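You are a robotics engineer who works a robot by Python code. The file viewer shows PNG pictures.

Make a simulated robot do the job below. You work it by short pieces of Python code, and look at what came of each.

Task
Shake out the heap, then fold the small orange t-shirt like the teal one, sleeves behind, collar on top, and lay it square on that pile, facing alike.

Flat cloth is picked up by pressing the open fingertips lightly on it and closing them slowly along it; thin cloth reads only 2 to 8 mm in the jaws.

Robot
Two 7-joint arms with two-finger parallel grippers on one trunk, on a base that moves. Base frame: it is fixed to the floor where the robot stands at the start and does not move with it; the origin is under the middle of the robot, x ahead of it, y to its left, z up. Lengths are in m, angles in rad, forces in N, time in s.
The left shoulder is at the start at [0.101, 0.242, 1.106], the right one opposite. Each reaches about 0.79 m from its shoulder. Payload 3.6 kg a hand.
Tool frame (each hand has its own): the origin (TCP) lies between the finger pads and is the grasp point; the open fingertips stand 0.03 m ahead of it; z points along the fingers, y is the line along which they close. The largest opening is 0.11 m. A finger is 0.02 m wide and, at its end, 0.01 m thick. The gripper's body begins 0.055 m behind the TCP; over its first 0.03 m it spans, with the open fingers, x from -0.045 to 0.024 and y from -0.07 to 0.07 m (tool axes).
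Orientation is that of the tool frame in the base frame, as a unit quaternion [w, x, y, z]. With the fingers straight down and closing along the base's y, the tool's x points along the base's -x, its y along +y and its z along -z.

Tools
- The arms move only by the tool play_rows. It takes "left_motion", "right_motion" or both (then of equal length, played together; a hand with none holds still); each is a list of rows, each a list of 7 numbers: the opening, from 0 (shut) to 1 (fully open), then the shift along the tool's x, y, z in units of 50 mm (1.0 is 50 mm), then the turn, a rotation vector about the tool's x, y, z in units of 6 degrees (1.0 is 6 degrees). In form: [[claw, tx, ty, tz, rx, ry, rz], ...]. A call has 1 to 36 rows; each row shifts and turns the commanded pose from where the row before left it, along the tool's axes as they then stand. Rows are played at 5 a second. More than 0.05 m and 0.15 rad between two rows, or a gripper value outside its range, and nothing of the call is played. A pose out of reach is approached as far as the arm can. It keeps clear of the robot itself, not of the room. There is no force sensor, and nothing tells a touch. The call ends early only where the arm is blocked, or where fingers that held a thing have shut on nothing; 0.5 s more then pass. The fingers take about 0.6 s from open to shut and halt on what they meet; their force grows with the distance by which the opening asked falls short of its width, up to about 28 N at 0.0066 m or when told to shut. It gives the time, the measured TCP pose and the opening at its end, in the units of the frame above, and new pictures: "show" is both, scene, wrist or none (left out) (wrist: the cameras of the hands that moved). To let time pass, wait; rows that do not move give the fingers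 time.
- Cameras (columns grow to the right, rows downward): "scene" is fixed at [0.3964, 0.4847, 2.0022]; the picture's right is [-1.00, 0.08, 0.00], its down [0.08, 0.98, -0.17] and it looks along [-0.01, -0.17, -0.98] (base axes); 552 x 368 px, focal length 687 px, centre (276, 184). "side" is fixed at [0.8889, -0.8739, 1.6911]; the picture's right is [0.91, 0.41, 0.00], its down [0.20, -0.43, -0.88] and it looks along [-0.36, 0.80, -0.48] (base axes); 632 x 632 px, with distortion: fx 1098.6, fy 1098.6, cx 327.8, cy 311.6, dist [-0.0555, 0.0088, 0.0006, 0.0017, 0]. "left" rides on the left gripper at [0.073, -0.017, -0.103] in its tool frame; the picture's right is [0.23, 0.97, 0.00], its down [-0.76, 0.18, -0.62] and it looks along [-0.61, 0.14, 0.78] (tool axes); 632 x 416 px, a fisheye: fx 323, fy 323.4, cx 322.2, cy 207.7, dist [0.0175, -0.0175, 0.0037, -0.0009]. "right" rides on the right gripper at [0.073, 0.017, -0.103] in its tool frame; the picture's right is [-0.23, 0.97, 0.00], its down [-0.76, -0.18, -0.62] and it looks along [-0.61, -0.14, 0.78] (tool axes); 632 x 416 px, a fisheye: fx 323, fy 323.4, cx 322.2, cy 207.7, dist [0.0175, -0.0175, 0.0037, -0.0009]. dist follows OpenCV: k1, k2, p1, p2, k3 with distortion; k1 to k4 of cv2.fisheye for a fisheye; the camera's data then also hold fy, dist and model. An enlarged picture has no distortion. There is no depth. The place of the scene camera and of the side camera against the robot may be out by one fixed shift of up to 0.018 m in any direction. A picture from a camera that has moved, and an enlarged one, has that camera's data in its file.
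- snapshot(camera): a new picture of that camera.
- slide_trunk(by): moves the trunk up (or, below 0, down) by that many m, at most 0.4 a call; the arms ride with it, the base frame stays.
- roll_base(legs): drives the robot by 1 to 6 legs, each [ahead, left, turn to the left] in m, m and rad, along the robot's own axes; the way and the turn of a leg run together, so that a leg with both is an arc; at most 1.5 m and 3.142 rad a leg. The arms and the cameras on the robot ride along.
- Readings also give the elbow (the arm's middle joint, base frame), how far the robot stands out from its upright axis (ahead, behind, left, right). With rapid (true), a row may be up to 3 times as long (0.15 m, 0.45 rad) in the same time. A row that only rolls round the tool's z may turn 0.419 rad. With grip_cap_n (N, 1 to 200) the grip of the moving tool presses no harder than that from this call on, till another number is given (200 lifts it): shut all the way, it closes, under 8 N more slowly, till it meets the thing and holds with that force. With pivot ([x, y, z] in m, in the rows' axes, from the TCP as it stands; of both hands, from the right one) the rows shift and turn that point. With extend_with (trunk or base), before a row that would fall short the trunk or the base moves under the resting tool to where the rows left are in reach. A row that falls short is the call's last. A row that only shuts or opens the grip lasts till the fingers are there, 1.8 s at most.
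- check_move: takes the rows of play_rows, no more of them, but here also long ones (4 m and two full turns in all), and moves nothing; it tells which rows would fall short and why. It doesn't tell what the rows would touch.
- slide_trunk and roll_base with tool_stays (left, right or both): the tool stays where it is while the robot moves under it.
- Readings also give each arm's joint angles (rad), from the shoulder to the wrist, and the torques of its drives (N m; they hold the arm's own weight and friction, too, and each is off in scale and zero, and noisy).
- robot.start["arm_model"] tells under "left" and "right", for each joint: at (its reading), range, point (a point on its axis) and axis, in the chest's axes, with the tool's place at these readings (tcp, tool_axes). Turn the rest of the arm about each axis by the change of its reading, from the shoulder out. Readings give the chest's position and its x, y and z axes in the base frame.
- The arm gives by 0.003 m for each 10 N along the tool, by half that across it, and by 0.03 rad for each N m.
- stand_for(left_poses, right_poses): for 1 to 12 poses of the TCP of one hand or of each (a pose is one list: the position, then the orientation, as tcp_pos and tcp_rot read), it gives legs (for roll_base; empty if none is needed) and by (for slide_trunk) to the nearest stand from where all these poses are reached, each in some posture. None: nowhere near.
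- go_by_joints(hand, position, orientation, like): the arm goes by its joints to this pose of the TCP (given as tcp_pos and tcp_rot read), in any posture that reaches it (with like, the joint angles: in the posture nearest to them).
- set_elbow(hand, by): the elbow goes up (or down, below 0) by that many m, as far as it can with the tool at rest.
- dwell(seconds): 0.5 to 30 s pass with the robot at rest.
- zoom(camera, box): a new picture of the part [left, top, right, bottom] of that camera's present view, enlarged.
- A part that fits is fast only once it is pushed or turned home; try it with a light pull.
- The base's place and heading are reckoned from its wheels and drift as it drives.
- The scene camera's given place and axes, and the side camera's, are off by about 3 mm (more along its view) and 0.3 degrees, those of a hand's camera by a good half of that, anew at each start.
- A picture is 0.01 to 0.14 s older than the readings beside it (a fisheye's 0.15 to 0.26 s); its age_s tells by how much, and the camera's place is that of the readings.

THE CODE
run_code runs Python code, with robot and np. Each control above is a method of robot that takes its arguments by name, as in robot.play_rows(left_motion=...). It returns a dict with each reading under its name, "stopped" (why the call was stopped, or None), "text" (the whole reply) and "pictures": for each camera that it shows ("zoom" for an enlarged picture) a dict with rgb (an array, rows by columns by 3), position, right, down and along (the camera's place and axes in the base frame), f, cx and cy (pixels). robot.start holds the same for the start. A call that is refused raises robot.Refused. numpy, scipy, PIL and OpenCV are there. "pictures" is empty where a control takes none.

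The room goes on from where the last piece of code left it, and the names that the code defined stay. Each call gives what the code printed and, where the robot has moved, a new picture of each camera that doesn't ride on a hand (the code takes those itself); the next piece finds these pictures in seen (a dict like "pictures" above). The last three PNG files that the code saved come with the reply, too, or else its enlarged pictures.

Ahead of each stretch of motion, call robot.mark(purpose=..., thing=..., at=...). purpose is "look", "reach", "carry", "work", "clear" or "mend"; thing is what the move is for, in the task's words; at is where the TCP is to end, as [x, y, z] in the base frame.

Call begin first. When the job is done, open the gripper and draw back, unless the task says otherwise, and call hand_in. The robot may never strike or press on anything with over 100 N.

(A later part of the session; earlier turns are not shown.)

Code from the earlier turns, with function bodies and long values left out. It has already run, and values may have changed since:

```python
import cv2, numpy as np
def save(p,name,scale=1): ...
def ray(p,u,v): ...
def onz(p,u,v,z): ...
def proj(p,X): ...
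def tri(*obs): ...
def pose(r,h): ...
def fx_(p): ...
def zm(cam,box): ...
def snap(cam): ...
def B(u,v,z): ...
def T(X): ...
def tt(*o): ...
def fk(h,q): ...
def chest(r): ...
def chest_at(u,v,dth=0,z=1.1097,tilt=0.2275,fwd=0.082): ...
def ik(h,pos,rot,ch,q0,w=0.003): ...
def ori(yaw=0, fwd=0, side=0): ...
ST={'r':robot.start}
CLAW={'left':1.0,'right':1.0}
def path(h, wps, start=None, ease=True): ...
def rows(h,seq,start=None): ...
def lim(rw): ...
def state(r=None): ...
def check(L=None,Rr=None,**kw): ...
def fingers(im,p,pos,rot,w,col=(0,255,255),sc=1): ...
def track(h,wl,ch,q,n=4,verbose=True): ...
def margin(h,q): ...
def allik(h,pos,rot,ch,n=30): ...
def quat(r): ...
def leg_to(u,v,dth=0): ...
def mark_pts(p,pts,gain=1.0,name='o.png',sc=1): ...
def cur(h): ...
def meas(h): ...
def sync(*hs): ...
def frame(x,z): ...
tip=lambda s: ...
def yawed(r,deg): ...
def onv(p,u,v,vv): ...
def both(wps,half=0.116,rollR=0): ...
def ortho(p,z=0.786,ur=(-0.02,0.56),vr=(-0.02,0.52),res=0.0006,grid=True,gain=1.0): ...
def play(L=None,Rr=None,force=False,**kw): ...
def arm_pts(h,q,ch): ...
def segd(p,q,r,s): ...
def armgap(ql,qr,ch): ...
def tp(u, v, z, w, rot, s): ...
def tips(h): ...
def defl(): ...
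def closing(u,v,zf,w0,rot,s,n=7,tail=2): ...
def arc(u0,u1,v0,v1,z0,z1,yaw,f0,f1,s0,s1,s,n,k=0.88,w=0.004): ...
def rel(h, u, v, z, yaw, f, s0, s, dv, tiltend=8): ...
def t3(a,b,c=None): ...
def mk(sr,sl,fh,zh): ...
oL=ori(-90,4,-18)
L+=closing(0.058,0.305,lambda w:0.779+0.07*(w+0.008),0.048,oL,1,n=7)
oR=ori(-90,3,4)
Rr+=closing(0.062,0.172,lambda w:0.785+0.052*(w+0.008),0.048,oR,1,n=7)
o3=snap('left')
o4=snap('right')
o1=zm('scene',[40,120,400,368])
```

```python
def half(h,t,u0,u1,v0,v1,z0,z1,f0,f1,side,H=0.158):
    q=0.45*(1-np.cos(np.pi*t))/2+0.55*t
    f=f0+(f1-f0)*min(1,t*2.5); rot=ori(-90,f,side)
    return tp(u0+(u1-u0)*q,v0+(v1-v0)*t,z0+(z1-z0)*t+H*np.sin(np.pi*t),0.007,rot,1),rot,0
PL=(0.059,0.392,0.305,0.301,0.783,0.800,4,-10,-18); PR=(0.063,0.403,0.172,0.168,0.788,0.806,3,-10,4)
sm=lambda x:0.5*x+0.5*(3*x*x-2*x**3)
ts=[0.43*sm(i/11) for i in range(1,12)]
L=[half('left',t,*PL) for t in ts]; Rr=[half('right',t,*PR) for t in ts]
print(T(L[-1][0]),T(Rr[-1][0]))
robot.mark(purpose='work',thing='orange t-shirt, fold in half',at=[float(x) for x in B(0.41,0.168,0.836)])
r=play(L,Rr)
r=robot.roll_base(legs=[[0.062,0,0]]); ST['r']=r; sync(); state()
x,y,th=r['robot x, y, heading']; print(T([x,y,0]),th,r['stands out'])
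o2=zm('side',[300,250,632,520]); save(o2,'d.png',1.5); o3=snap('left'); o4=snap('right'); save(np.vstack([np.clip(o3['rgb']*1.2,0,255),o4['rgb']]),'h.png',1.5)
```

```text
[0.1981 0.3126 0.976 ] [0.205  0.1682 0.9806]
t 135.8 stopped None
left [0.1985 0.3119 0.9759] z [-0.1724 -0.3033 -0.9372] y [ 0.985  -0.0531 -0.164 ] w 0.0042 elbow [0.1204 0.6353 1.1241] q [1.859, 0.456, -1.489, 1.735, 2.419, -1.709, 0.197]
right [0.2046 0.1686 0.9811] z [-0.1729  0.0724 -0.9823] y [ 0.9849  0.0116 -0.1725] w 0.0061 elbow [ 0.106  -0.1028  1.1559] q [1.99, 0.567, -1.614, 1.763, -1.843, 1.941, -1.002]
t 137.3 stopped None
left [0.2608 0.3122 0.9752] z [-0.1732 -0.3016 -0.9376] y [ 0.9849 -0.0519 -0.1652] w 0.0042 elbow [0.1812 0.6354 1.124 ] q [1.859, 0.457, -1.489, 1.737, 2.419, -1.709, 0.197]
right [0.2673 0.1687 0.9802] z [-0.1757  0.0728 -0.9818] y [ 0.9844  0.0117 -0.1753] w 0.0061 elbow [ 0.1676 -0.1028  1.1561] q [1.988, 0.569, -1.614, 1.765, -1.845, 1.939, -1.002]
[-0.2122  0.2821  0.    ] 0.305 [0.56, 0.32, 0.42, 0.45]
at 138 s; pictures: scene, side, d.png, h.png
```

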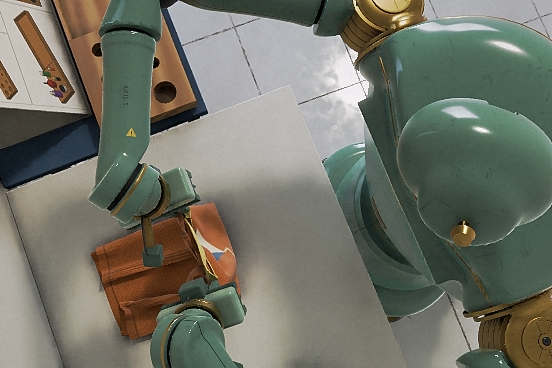

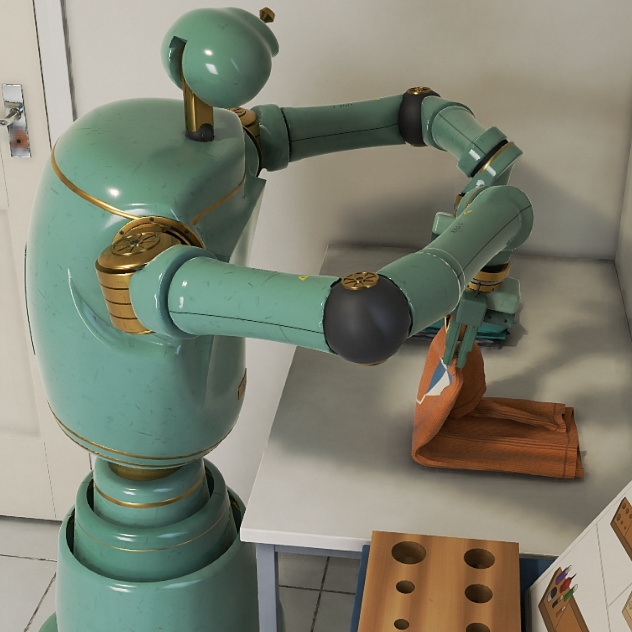

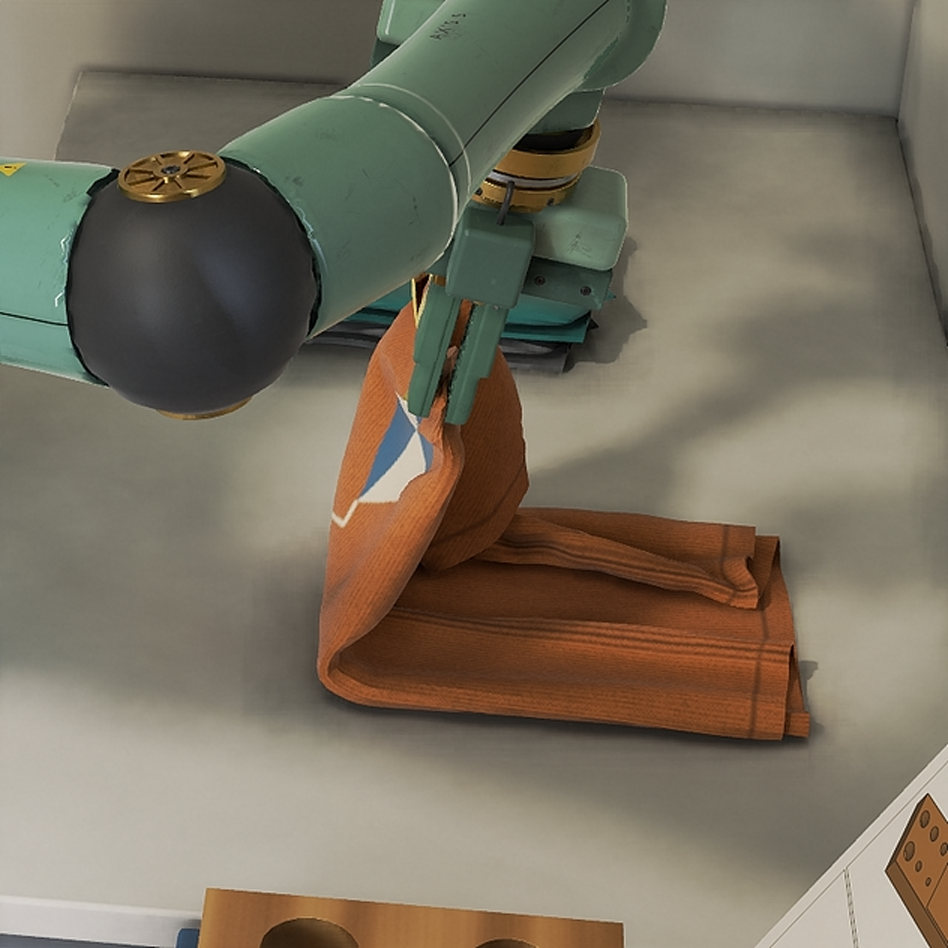

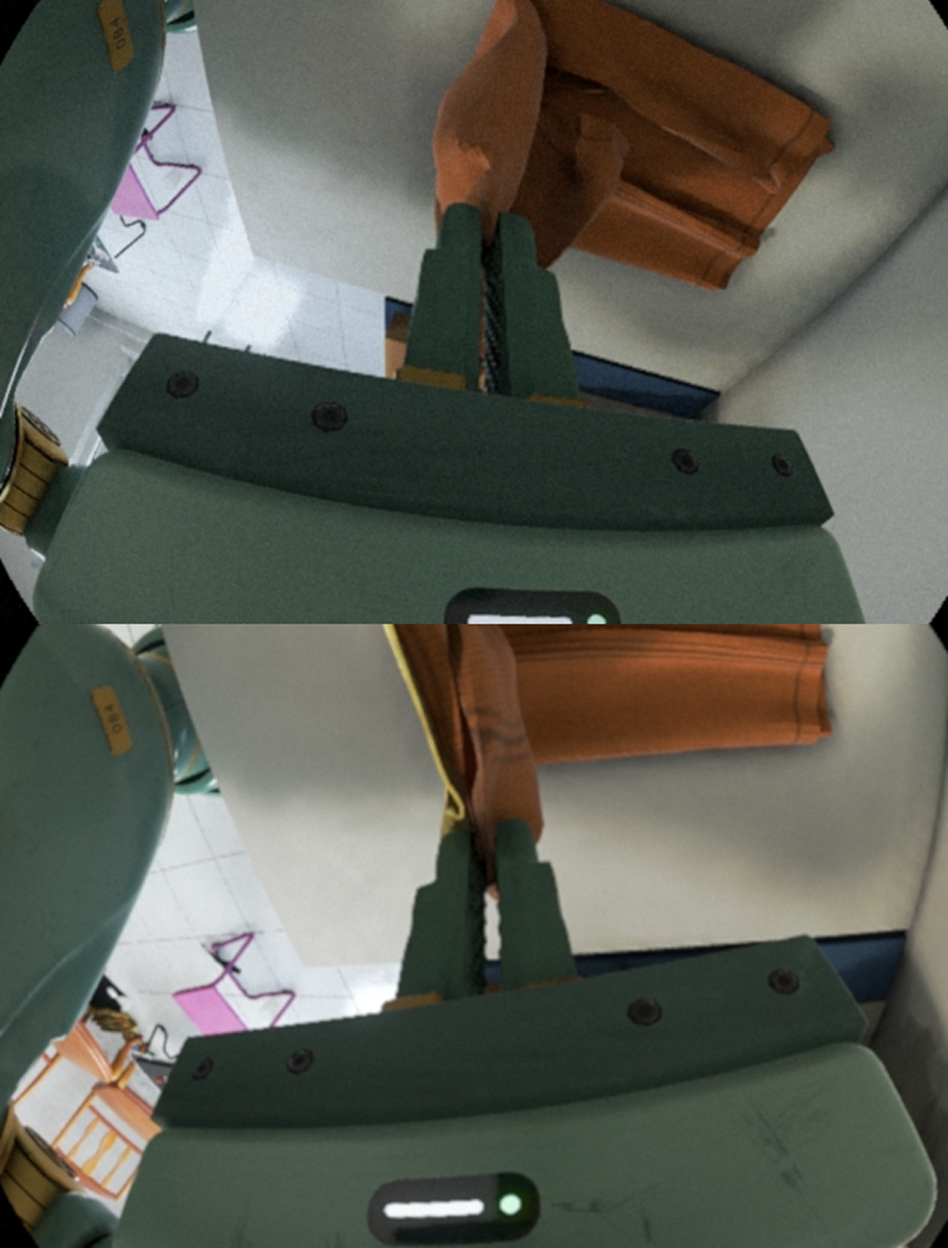

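```python
print('L hem',T(onz(o3,833/1.5,147/1.5,0.783)),T(onz(o3,829/1.5,120/1.5,0.792)),' R hem by L',T(onz(o3,725/1.5,288/1.5,0.786)))
print('R hem',T(onz(o4,831/1.5,(734-624)/1.5,0.788)),T(onz(o4,818/1.5,(742-624)/1.5,0.795)))
oL=ori(-90,-10,-18); oR=ori(-90,-10,4)
def way(uL,uR,dz,dv): return tp(uL,0.303+dv,0.783+dz,0.006,oL,1),tp(uR,0.170+dv,0.788+dz,0.006,oR,1)
w1=way(0.325,0.334,0.108,-0.001); w2=way(0.375,0.385,0.05,-0.002); w3=way(0.392,0.403,0.019,-0.002)
L=path('left',[(4,w1[0],oL,0),(7,w2[0],oL,0),(10,w3[0],oL,0)]); Rr=path('right',[(4,w1[1],oR,0),(7,w2[1],oR,0),(10,w3[1],oR,0)])
check(L,Rr)
```

```text
L hem [0.4454 0.3088 0.783 ] [0.4255 0.3271 0.792 ]  R hem by L [0.4464 0.1576 0.786 ]
R hem [0.454  0.1598 0.788 ] [0.4409 0.1563 0.795 ]
L 10 (np.float64(0.0283), np.float64(0.001))
R 10 (np.float64(0.0286), np.float64(0.001))
every row is in reach
at 139 s; pictures: scene, side
```

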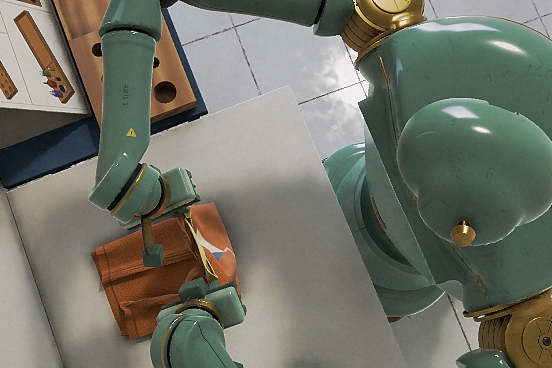

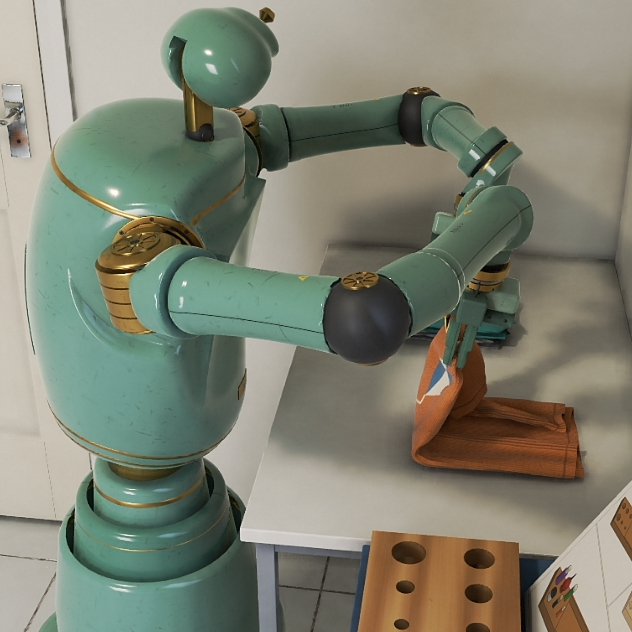

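```python
w1=way(0.327,0.336,0.108,-0.001); w2=way(0.379,0.389,0.05,-0.002); w3=way(0.399,0.409,0.019,-0.002)
L=path('left',[(4,w1[0],oL,0),(7,w2[0],oL,0),(10,w3[0],oL,0)]); Rr=path('right',[(4,w1[1],oR,0),(7,w2[1],oR,0),(10,w3[1],oR,0)])
r=play(L,Rr); defl()
o2=zm('side',[380,330,620,510]); save(o2,'d.png',1.5); o3=snap('left'); o4=snap('right'); save(np.vstack([np.clip(o3['rgb']*1.2,0,255),o4['rgb']]),'h.png',1.5)
o1=zm('scene',[40,160,300,368]); save(ortho(o1,0.80,(0.18,0.5),(0.1,0.4),0.0004),'a.png')
```

```text
t 141.2 stopped None
left [0.4001 0.3105 0.8348] z [-0.1724 -0.3033 -0.9372] y [ 0.985  -0.0531 -0.164 ] w 0.0042 elbow [0.1959 0.5338 1.0401] q [1.581, 0.122, -1.445, 0.846, 2.224, -1.726, -0.394]
right [0.4103 0.1654 0.8389] z [-0.1729  0.0726 -0.9823] y [ 0.9849  0.0088 -0.1727] w 0.0061 elbow [ 0.202  -0.0006  1.08  ] q [1.737, 0.225, -1.759, 0.888, -1.871, 1.768, -1.477]
left meas-cmd [-0.0012  0.0002  0.0014] tips [array([0.3928, 0.31  , 0.8043]), array([0.4048, 0.3094, 0.8023])]
right meas-cmd [-0.001  -0.0005  0.0013] tips [array([0.402 , 0.1586, 0.8093]), array([0.4159, 0.1587, 0.8069])]
at 141 s; pictures: scene, side, d.png, h.png, a.png
```

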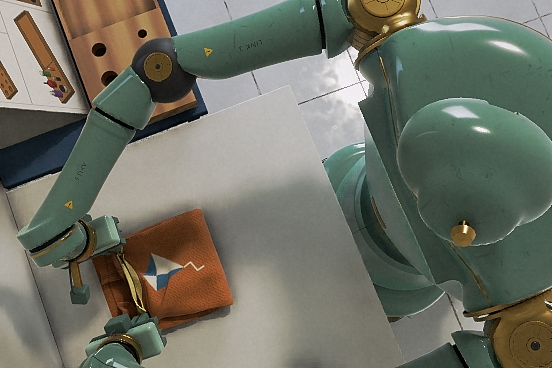

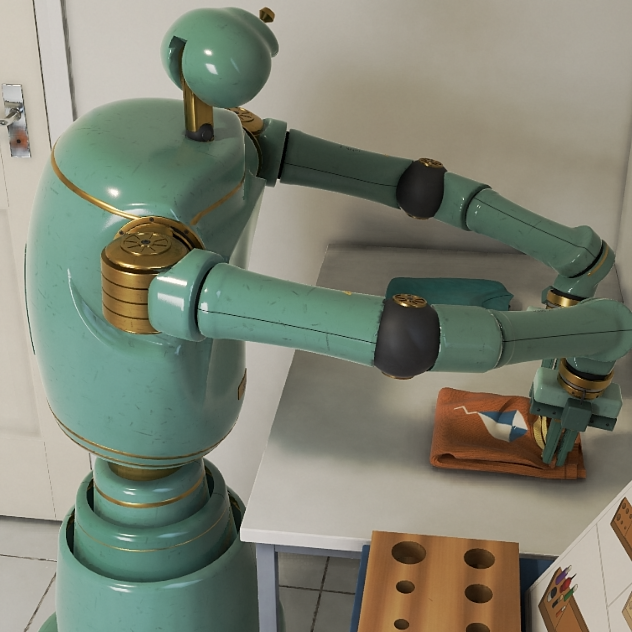

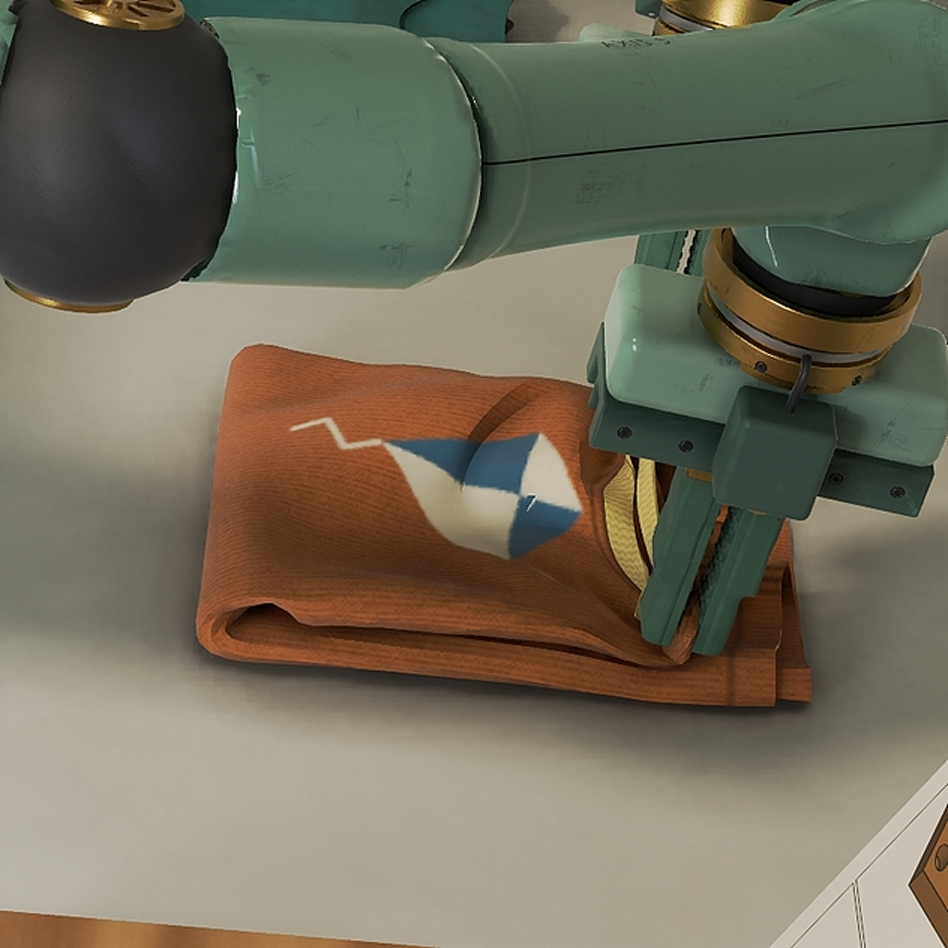

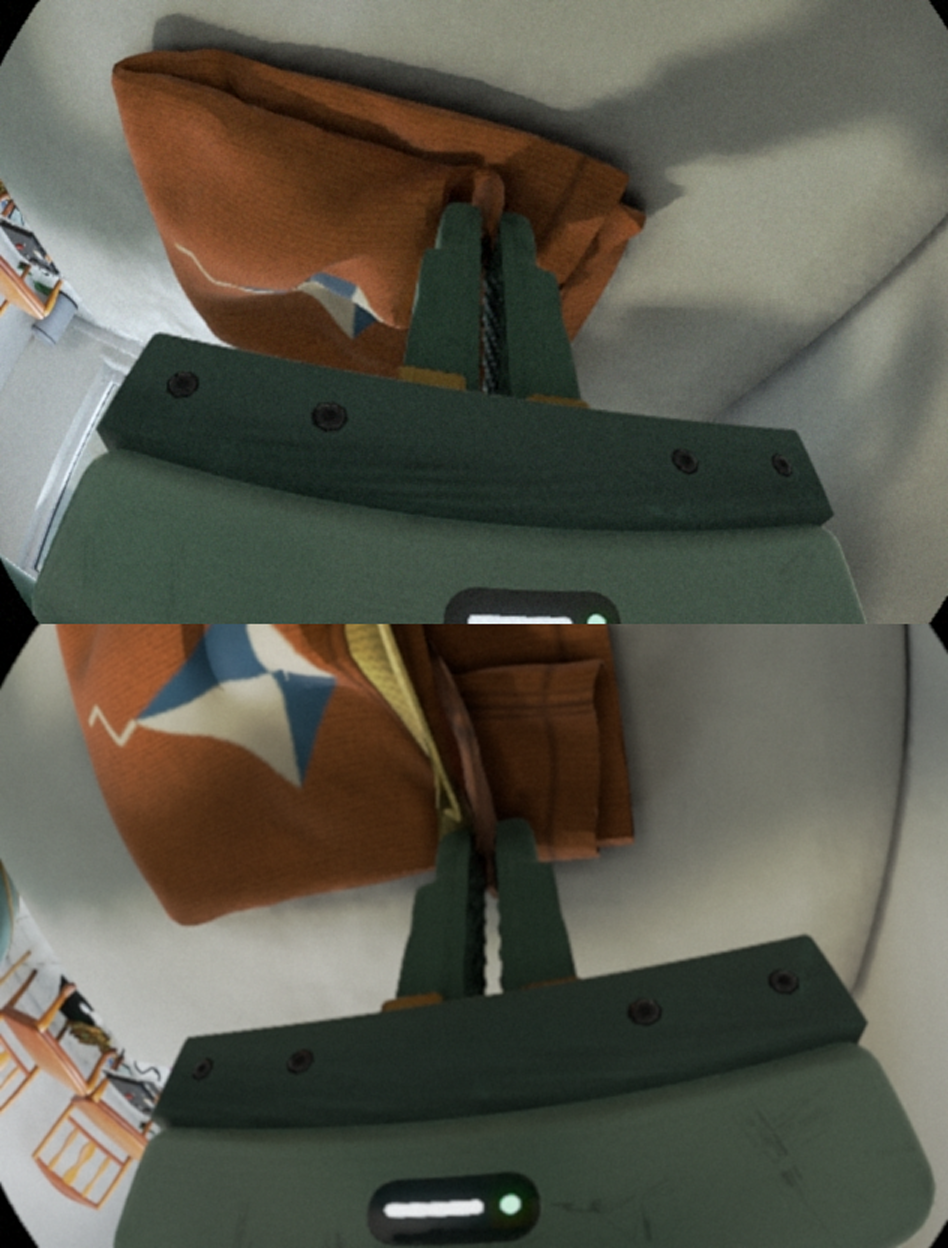

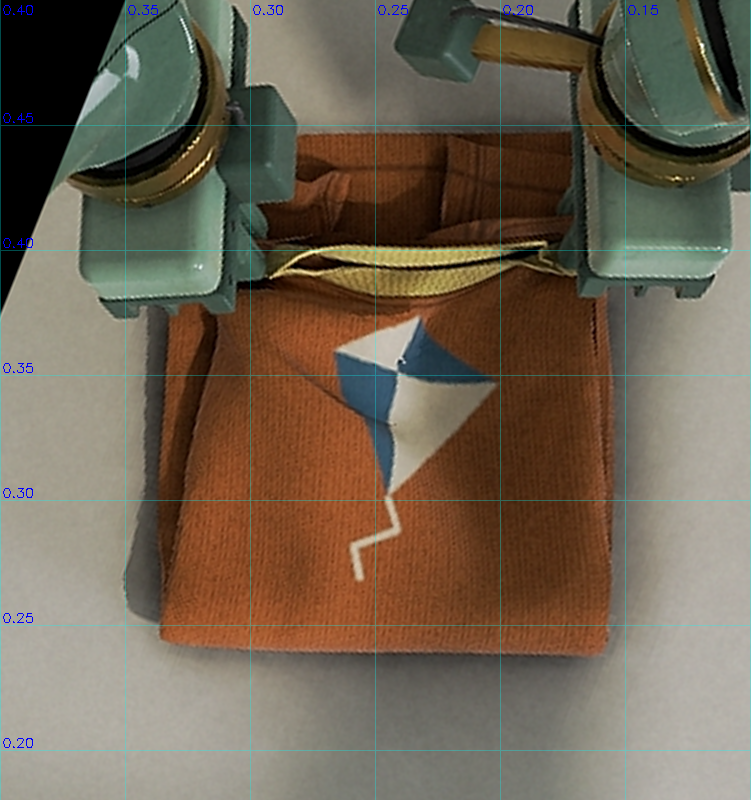

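```python
oL=ori(-90,-9,-15); oR=ori(-90,-9,5)
uL,uR,vL,vR=0.394,0.403,0.306,0.169
def op(h,u,v,zt,rot,w=0.064):
    return path(h,[(4,tp(u,v,zt+0.026,w*0.85,rot,-1),rot,w*0.85/0.11),(5,tp(u,v,zt+0.024,w,rot,-1),rot,w/0.11),(8,tp(u,v,zt+0.0105,w,rot,-1),rot,w/0.11)])
L=op('left',uL,vL,0.7805,oL); Rr=op('right',uR,vR,0.787,oR)
check(L,Rr)
robot.mark(purpose='reach',thing='folded orange t-shirt, collar end',at=[float(x) for x in Rr[-1][0]])
r=play(L,Rr); defl()
o2=zm('side',[500,390,620,510]); save(o2,'d.png'); o3=snap('left'); o4=snap('right'); save(np.vstack([np.clip(o3['rgb']*1.2,0,255),o4['rgb']]),'h.png',1.5)
```

```text
L 8 (np.float64(0.0081), np.float64(0.016))
R 8 (np.float64(0.0077), np.float64(0.007))
every row is in reach
t 143.9 stopped None
left [0.4292 0.3116 0.8187] z [-0.1596 -0.2585 -0.9527] y [ 0.9872 -0.046  -0.1528] w 0.0642 elbow [0.1906 0.4611 1.046 ] q [1.592, -0.11, -1.421, 0.356, 2.196, -1.773, -0.621]
right [0.4381 0.1661 0.8238] z [-0.1523  0.0879 -0.9844] y [ 0.9883  0.012  -0.1519] w 0.0641 elbow [0.2032 0.041  1.0661] q [1.693, 0.091, -1.768, 0.579, -1.85, 1.765, -1.651]
left meas-cmd [-0.0011 -0.0008  0.0016] tips [array([0.3927, 0.314 , 0.7927]), array([0.464 , 0.3107, 0.7816])]
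right meas-cmd [-0.0012 -0.0007  0.001 ] tips [array([0.4018, 0.1594, 0.7983]), array([0.4731, 0.1603, 0.7874])]
at 144 s; pictures: scene, side, d.png, h.png
```

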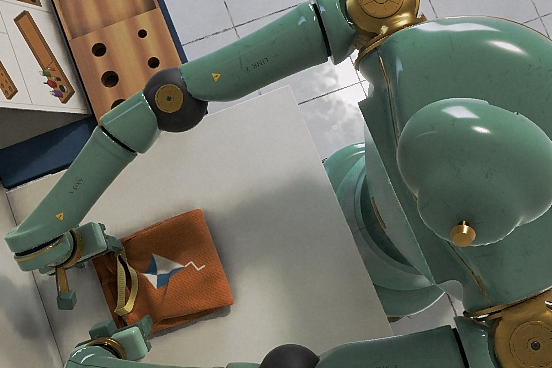

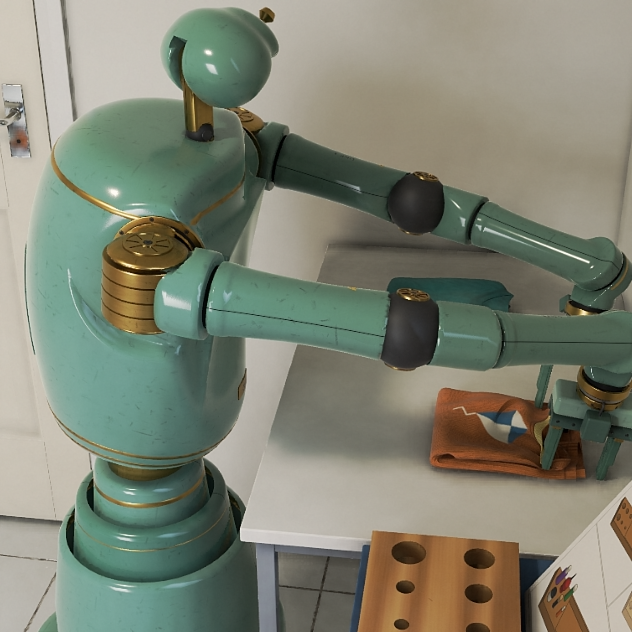

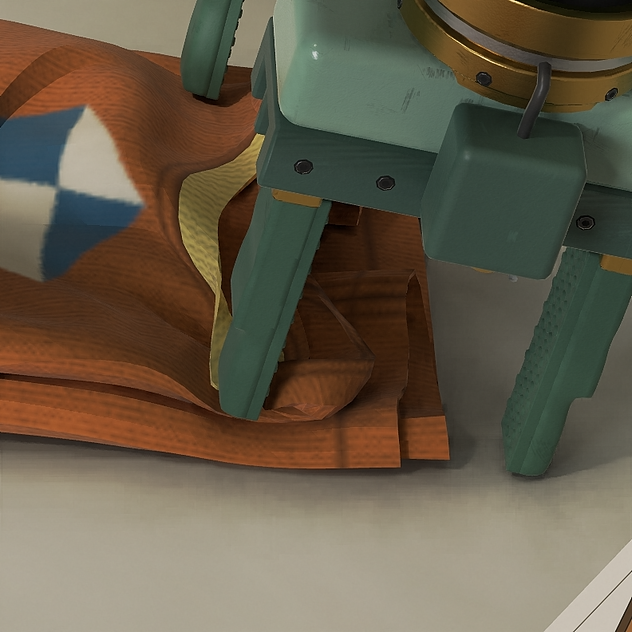

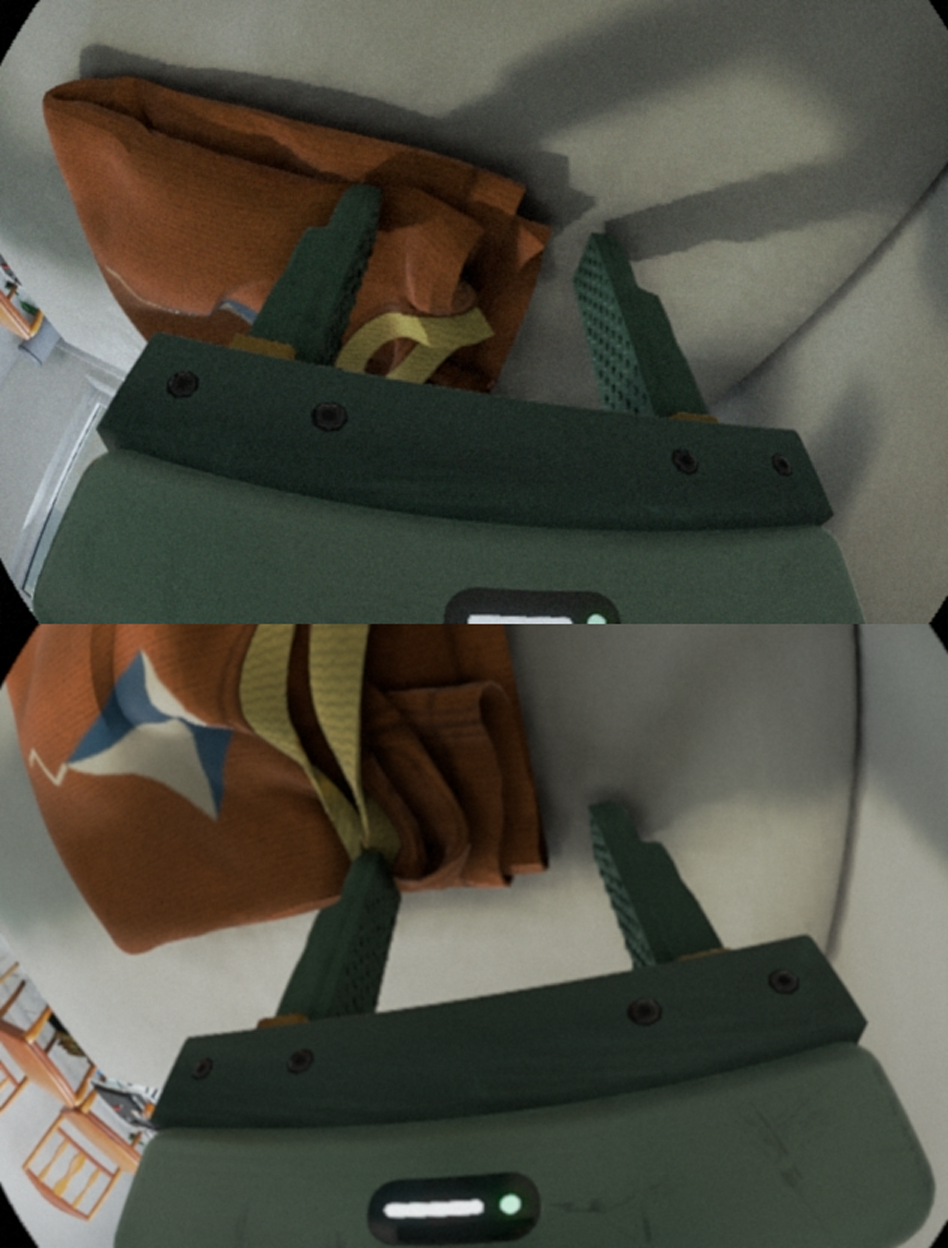

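```python
Rr=path('right',[(4,tp(0.398,0.169,0.787+0.04,0.064,oR,-1),oR,0.064/0.11)])
robot.mark(purpose='mend',thing='orange t-shirt, collar corner',at=[float(x) for x in Rr[-1][0]])
r=play(None,Rr)
k2=zm('side',[500,390,620,510]); save(k2,'d.png',1.3); k4=zm('right',[130,0,400,220]); save(k4,'r.png',1.5)
k1=zm('scene',[80,220,200,340]); save(k1,'s.png',2)
```

```text
t 145.3 stopped None
left [0.4289 0.312  0.8189] z [-0.1592 -0.2559 -0.9535] y [ 0.9872 -0.0457 -0.1525] w 0.0642 elbow [0.1916 0.4639 1.045 ] q [1.59, -0.101, -1.421, 0.374, 2.194, -1.773, -0.613]
right [0.4328 0.1654 0.8532] z [-0.151   0.0864 -0.9848] y [ 0.9885  0.0102 -0.1507] w 0.0641 elbow [0.2045 0.0216 1.085 ] q [1.756, 0.154, -1.768, 0.717, -1.852, 1.796, -1.592]
at 145 s; pictures: scene, side, d.png, r.png, s.png
```

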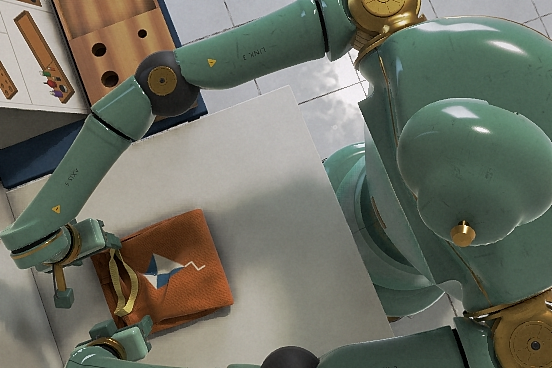

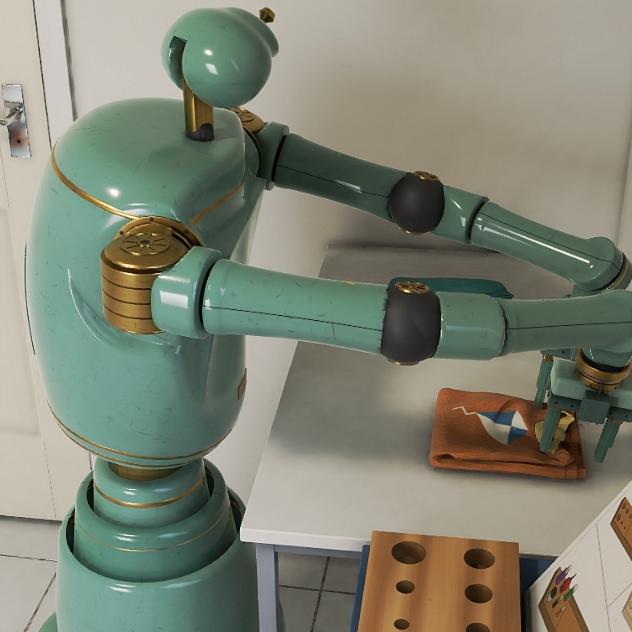

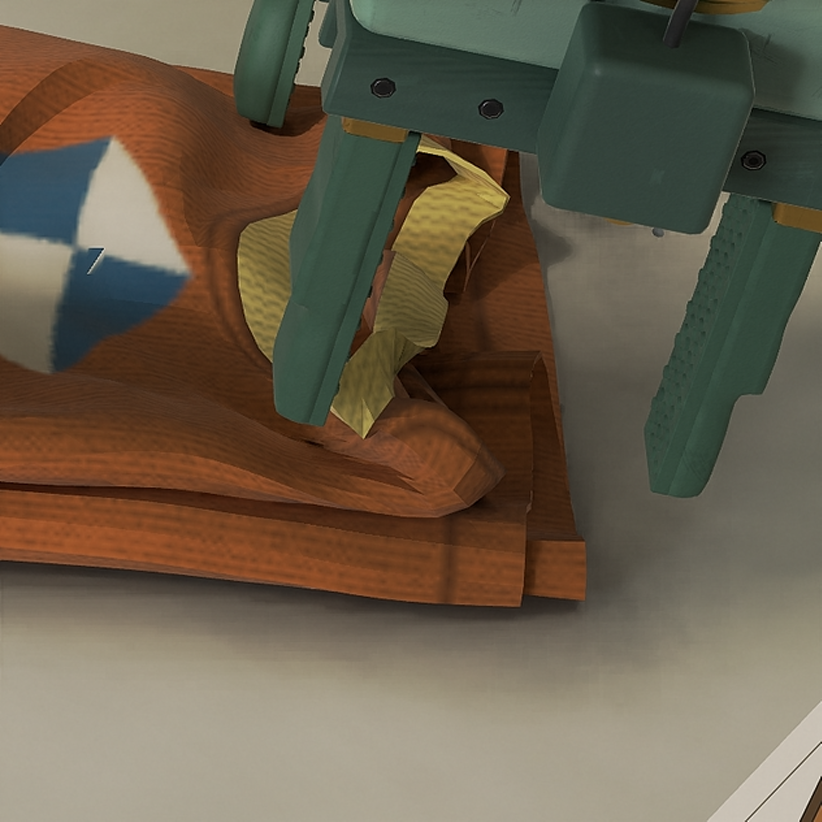

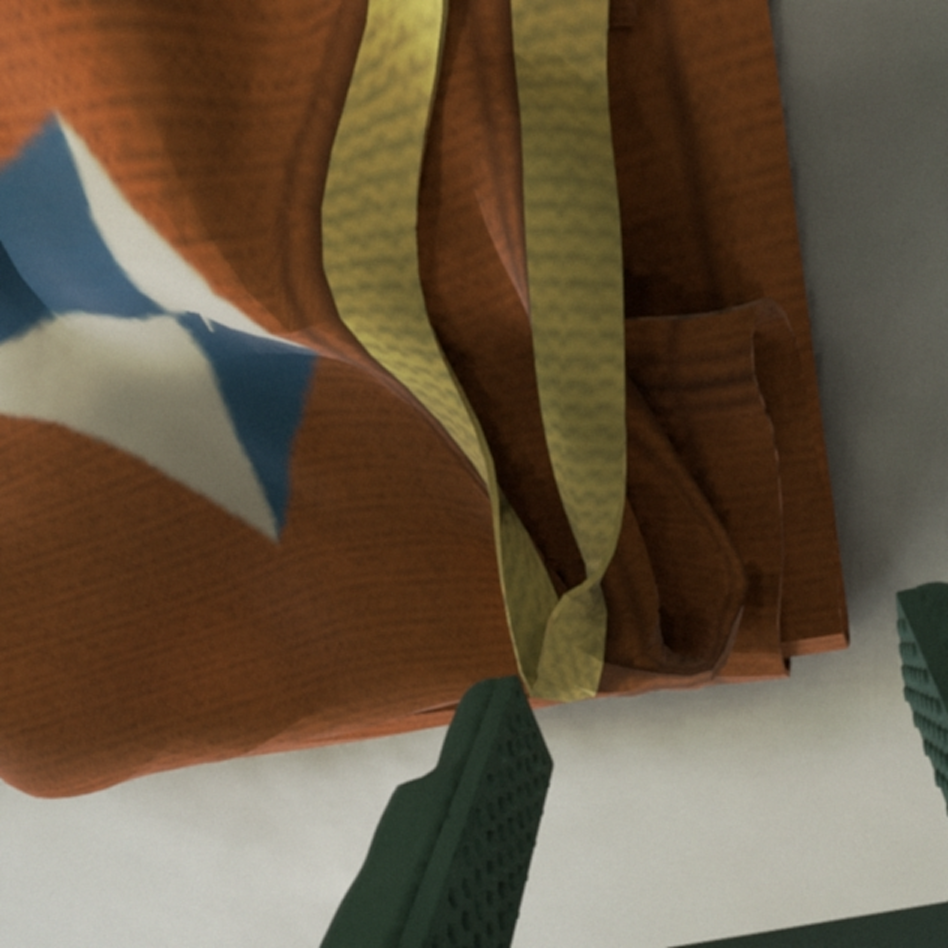

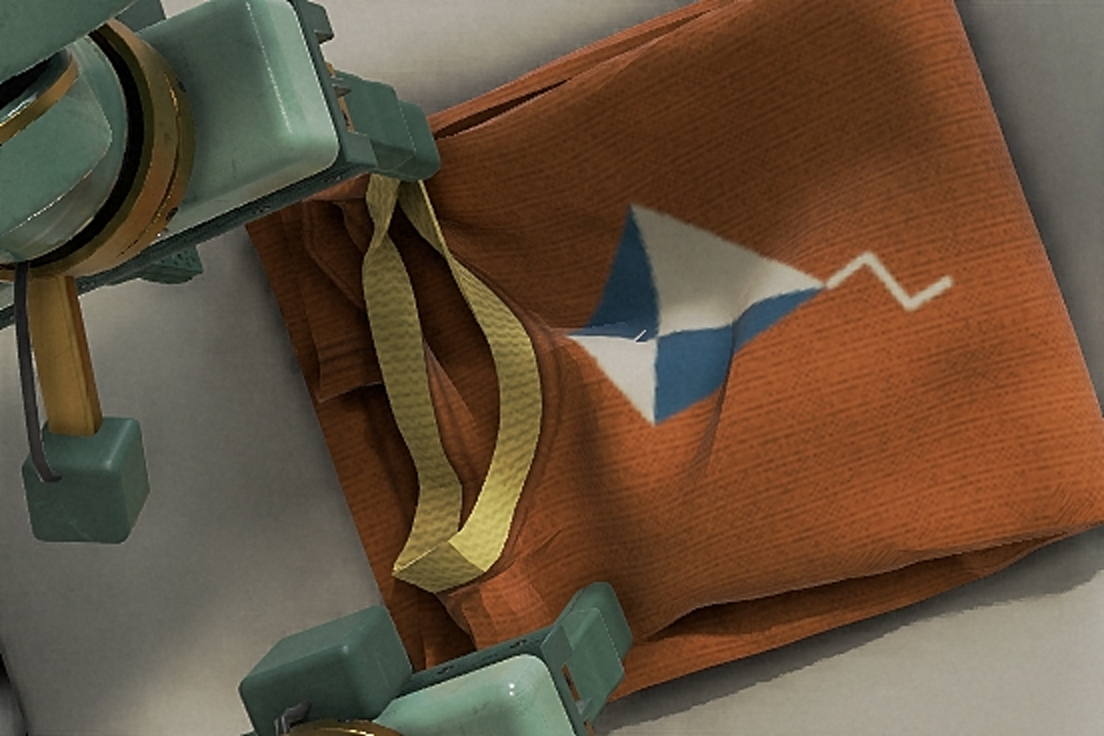

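```python
print('tip',tt((k2,365/1.3,437/1.3),(k4,537/1.5,700/1.5)))
print('back band crease',tt((k2,432/1.3,348/1.3),(k4,602/1.5,578/1.5),(k1,385/2,238/2)))
print('shoulder corner',tt((k2,503/1.3,472/1.3),(k4,742/1.5,610/1.5)))
print('hem',tt((k2,585/1.3,600/1.3),(k4,848/1.5,645/1.5)),tt((k2,520/1.3,605/1.3),(k4,788/1.5,675/1.5)))
print('kite top',tt((k2,190/1.3,273/1.3),(k4,318/1.5,355/1.5)),'kite right',tt((k2,52/1.3,372/1.3),(k4,279/1.5,541/1.5)),'kite left',tt((k2,110/1.3,138/1.3),(k4,57/1.5,115/1.5)))
print('left collar tip',tt((k2,508/1.3,198/1.3),(k1,394/2,572/2)))
```

```text
tip (array([0.3967, 0.1662, 0.8166]), [0.002, 0.002])
back band crease (array([0.412 , 0.1891, 0.82  ]), [0.0019, 0.0034, 0.0036])
shoulder corner (array([0.4309, 0.1738, 0.8031]), [0.0036, 0.0036])
hem (array([0.4479, 0.1568, 0.7861]), [0.0038, 0.0038]) (array([0.4346, 0.1521, 0.7868]), [0.0037, 0.0037])
kite top (array([0.3691, 0.2306, 0.8059]), [0.0029, 0.0029]) kite right (array([0.3404, 0.2015, 0.799 ]), [0.0024, 0.0024]) kite left (array([0.3513, 0.2666, 0.8152]), [0.0014, 0.0014])
left collar tip (array([0.4378, 0.2758, 0.8029]), [0.0025, 0.0025])
at 145 s; pictures: none, as the robot has not moved
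```

```python
def nf(u,v,z,far=0.467): 
    w=far-u; return tp(u,v,z,w,oR,-1),oR,w/0.11
Rr=path('right',[(2,*nf(0.386,0.166,0.824)),(4,*nf(0.385,0.165,0.8055)),(7,*nf(0.41,0.172,0.8065)),(10,*nf(0.438,0.183,0.8085)),(12,*nf(0.436,0.183,0.832))])
r=play(None,Rr)
k2=zm('side',[500,390,620,510]); save(k2,'d.png',1.3); k4=zm('right',[130,0,400,220]); save(k4,'r.png',1.5)
k1=zm('scene',[80,220,200,340]); save(k1,'s.png',2)
```

```text
NOT PLAYED: right hand would fall short: row 9 (row 9: the arm is stretched; short by 0.005 m and 0.0 rad; the last pose is in reach with the trunk moved by -0.15 m; with extend_with the robot looks for a place from which the rows are in reach)
Traceback (most recent call last):
  File "code79", line 5, in <module>
    r=play(None,Rr)
  File "code49", line 8, in play
    print('NOT PLAYED:',t); raise RuntimeError('short')
                            ^^^^^^^^^^^^^^^^^^^^^^^^^^^
RuntimeError: short
at 145 s; pictures: scene, side
```

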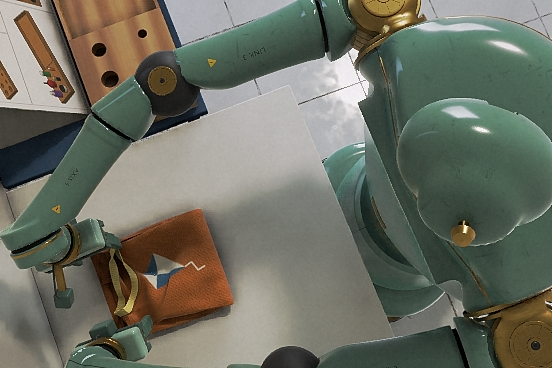

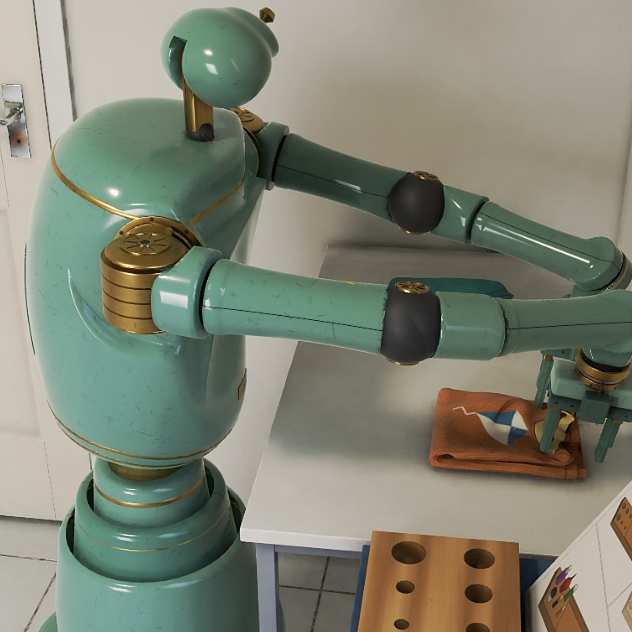

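```python
def nf(u,v,z,f,far=0.467): 
    w=far-u; rot=ori(-90,f,5); return tp(u,v,z,w,rot,-1),rot,w/0.11
Rr=path('right',[(2,*nf(0.386,0.166,0.824,-6)),(4,*nf(0.385,0.165,0.8055,-4)),(7,*nf(0.41,0.172,0.8065,-1)),(10,*nf(0.438,0.183,0.8085,2,0.472)),(12,*nf(0.436,0.183,0.832,2,0.472))])
r=play(None,Rr)
k2=zm('side',[500,390,620,510]); save(k2,'d.png',1.3); k4=zm('right',[130,0,400,220]); save(k4,'r.png',1.5)
k1=zm('scene',[80,220,200,340]); save(k1,'s.png',2)
```

```text
t 148.3 stopped None
left [0.4289 0.312  0.8189] z [-0.1592 -0.2559 -0.9535] y [ 0.9872 -0.0457 -0.1525] w 0.0642 elbow [0.1916 0.4639 1.045 ] q [1.59, -0.101, -1.421, 0.374, 2.194, -1.773, -0.613]
right [0.4516 0.1793 0.8644] z [ 0.0375  0.0871 -0.9955] y [ 0.9993 -0.006   0.0371] w 0.0369 elbow [0.2037 0.0053 1.0922] q [1.773, 0.206, -1.724, 0.885, -1.923, 1.609, -1.374]
at 148 s; pictures: scene, side, d.png, r.png, s.png
```

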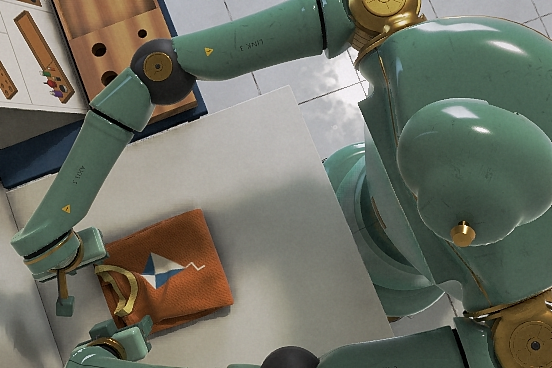

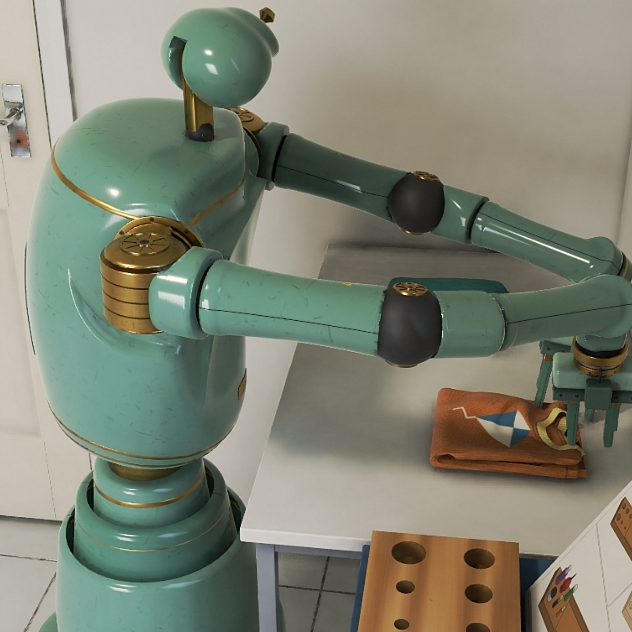

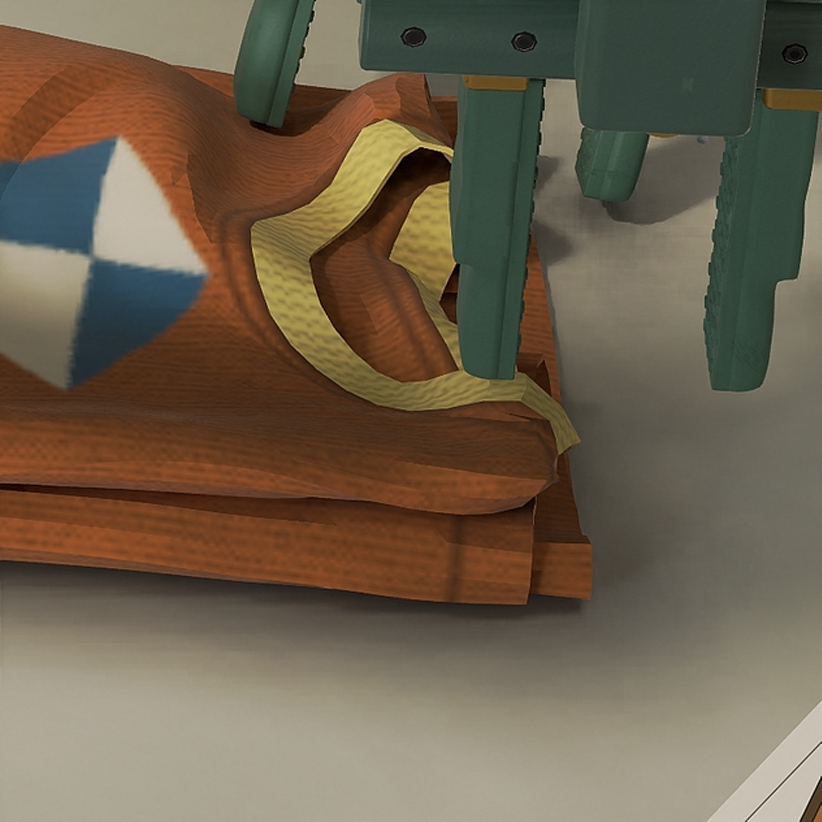

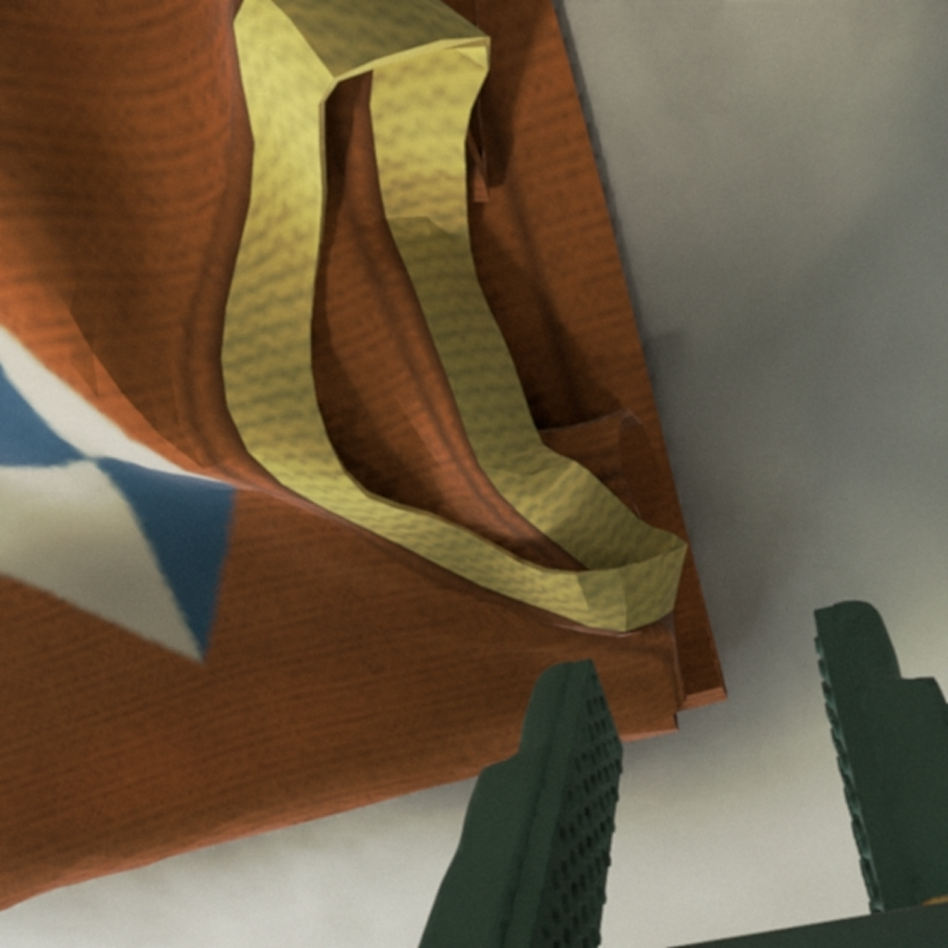

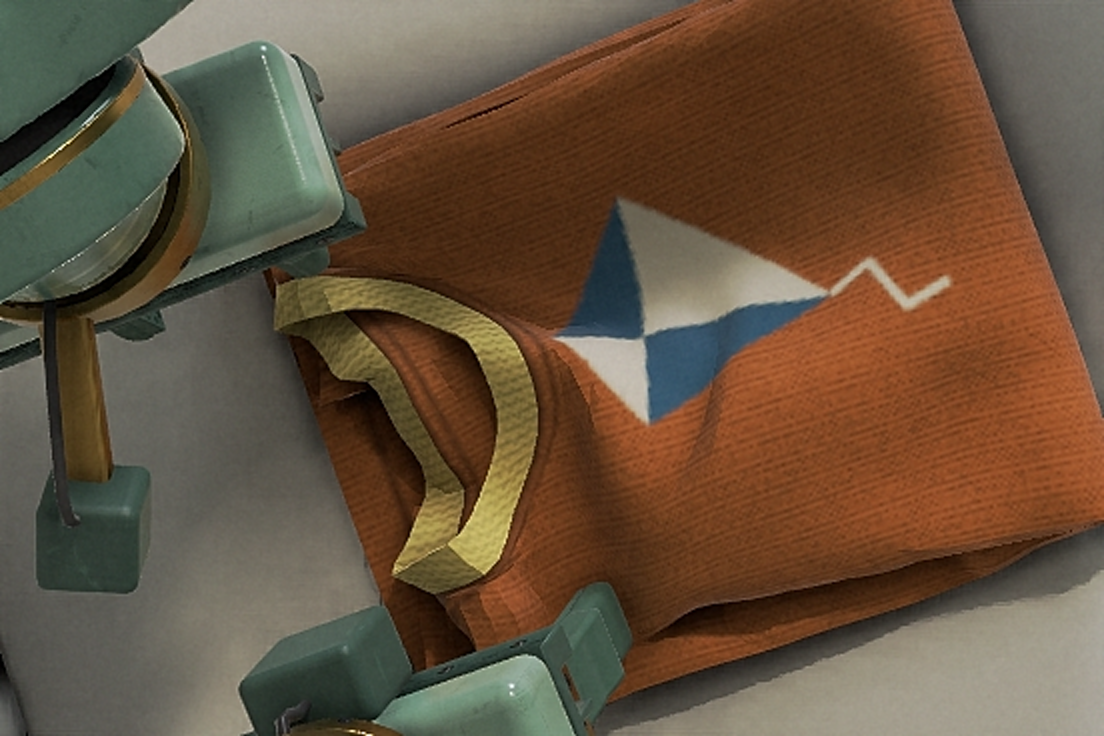

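```python
oR=ori(-90,-9,5); o_=ori(-90,-6,5)
Rr=path('right',[(3,tp(0.409,0.168,0.826,0.06,o_,-1),o_,0.06/0.11),(6,tp(0.408,0.167,0.7975,0.06,oR,-1),oR,0.06/0.11)])
L=[(cur('left')[0],cur('left')[1],CLAW['left'])]*6
zf=lambda zt:(lambda w: zt+max(0.0055,min(0.0105,0.156*(w+0.008)-0.0005)))
def closing2(u,v,zf,w0,rot,s,n=8,tail=2,wmin=0.012):
    seq=[]
    for w in list(np.linspace(w0,0,n+1)[1:])+[0]*tail:
        we=max(w,wmin); seq.append((tp(u,v,zf(we),we,rot,s),rot,w/0.11))
    return seq
L+=closing2(0.394,0.306,zf(0.7805),0.064,oL,-1); Rr+=closing2(0.408,0.167,zf(0.787),0.06,oR,-1)
robot.mark(purpose='reach',thing='folded orange t-shirt, collar end',at=[float(x) for x in Rr[-1][0]])
r=play(L,Rr); defl()
o2=zm('side',[500,390,620,510]); save(o2,'d.png'); o3=snap('left'); o4=snap('right'); save(np.vstack([np.clip(o3['rgb']*1.2,0,255),o4['rgb']]),'h.png',1.5)
```

```text
t 151.9 stopped None
left [0.4031 0.3129 0.8186] z [-0.1568 -0.2523 -0.9549] y [ 0.9876 -0.0424 -0.151 ] w 0.0075 elbow [0.1947 0.5224 1.0349] q [1.562, 0.087, -1.45, 0.794, 2.164, -1.728, -0.4]
right [0.4173 0.1632 0.825 ] z [-0.1495  0.0874 -0.9849] y [ 0.9888  0.013  -0.1489] w 0.0069 elbow [0.2017 0.002  1.072 ] q [1.712, 0.216, -1.763, 0.85, -1.857, 1.714, -1.491]
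left meas-cmd [-0.0015 -0.0006  0.0026] tips [array([0.3947, 0.3142, 0.7882]), array([0.41  , 0.3135, 0.7859])]
right meas-cmd [-0.0013 -0.0013  0.0031] tips [array([0.4094, 0.1568, 0.7952]), array([0.4242, 0.157 , 0.793 ])]
at 153 s; pictures: scene, side, d.png, h.png
```

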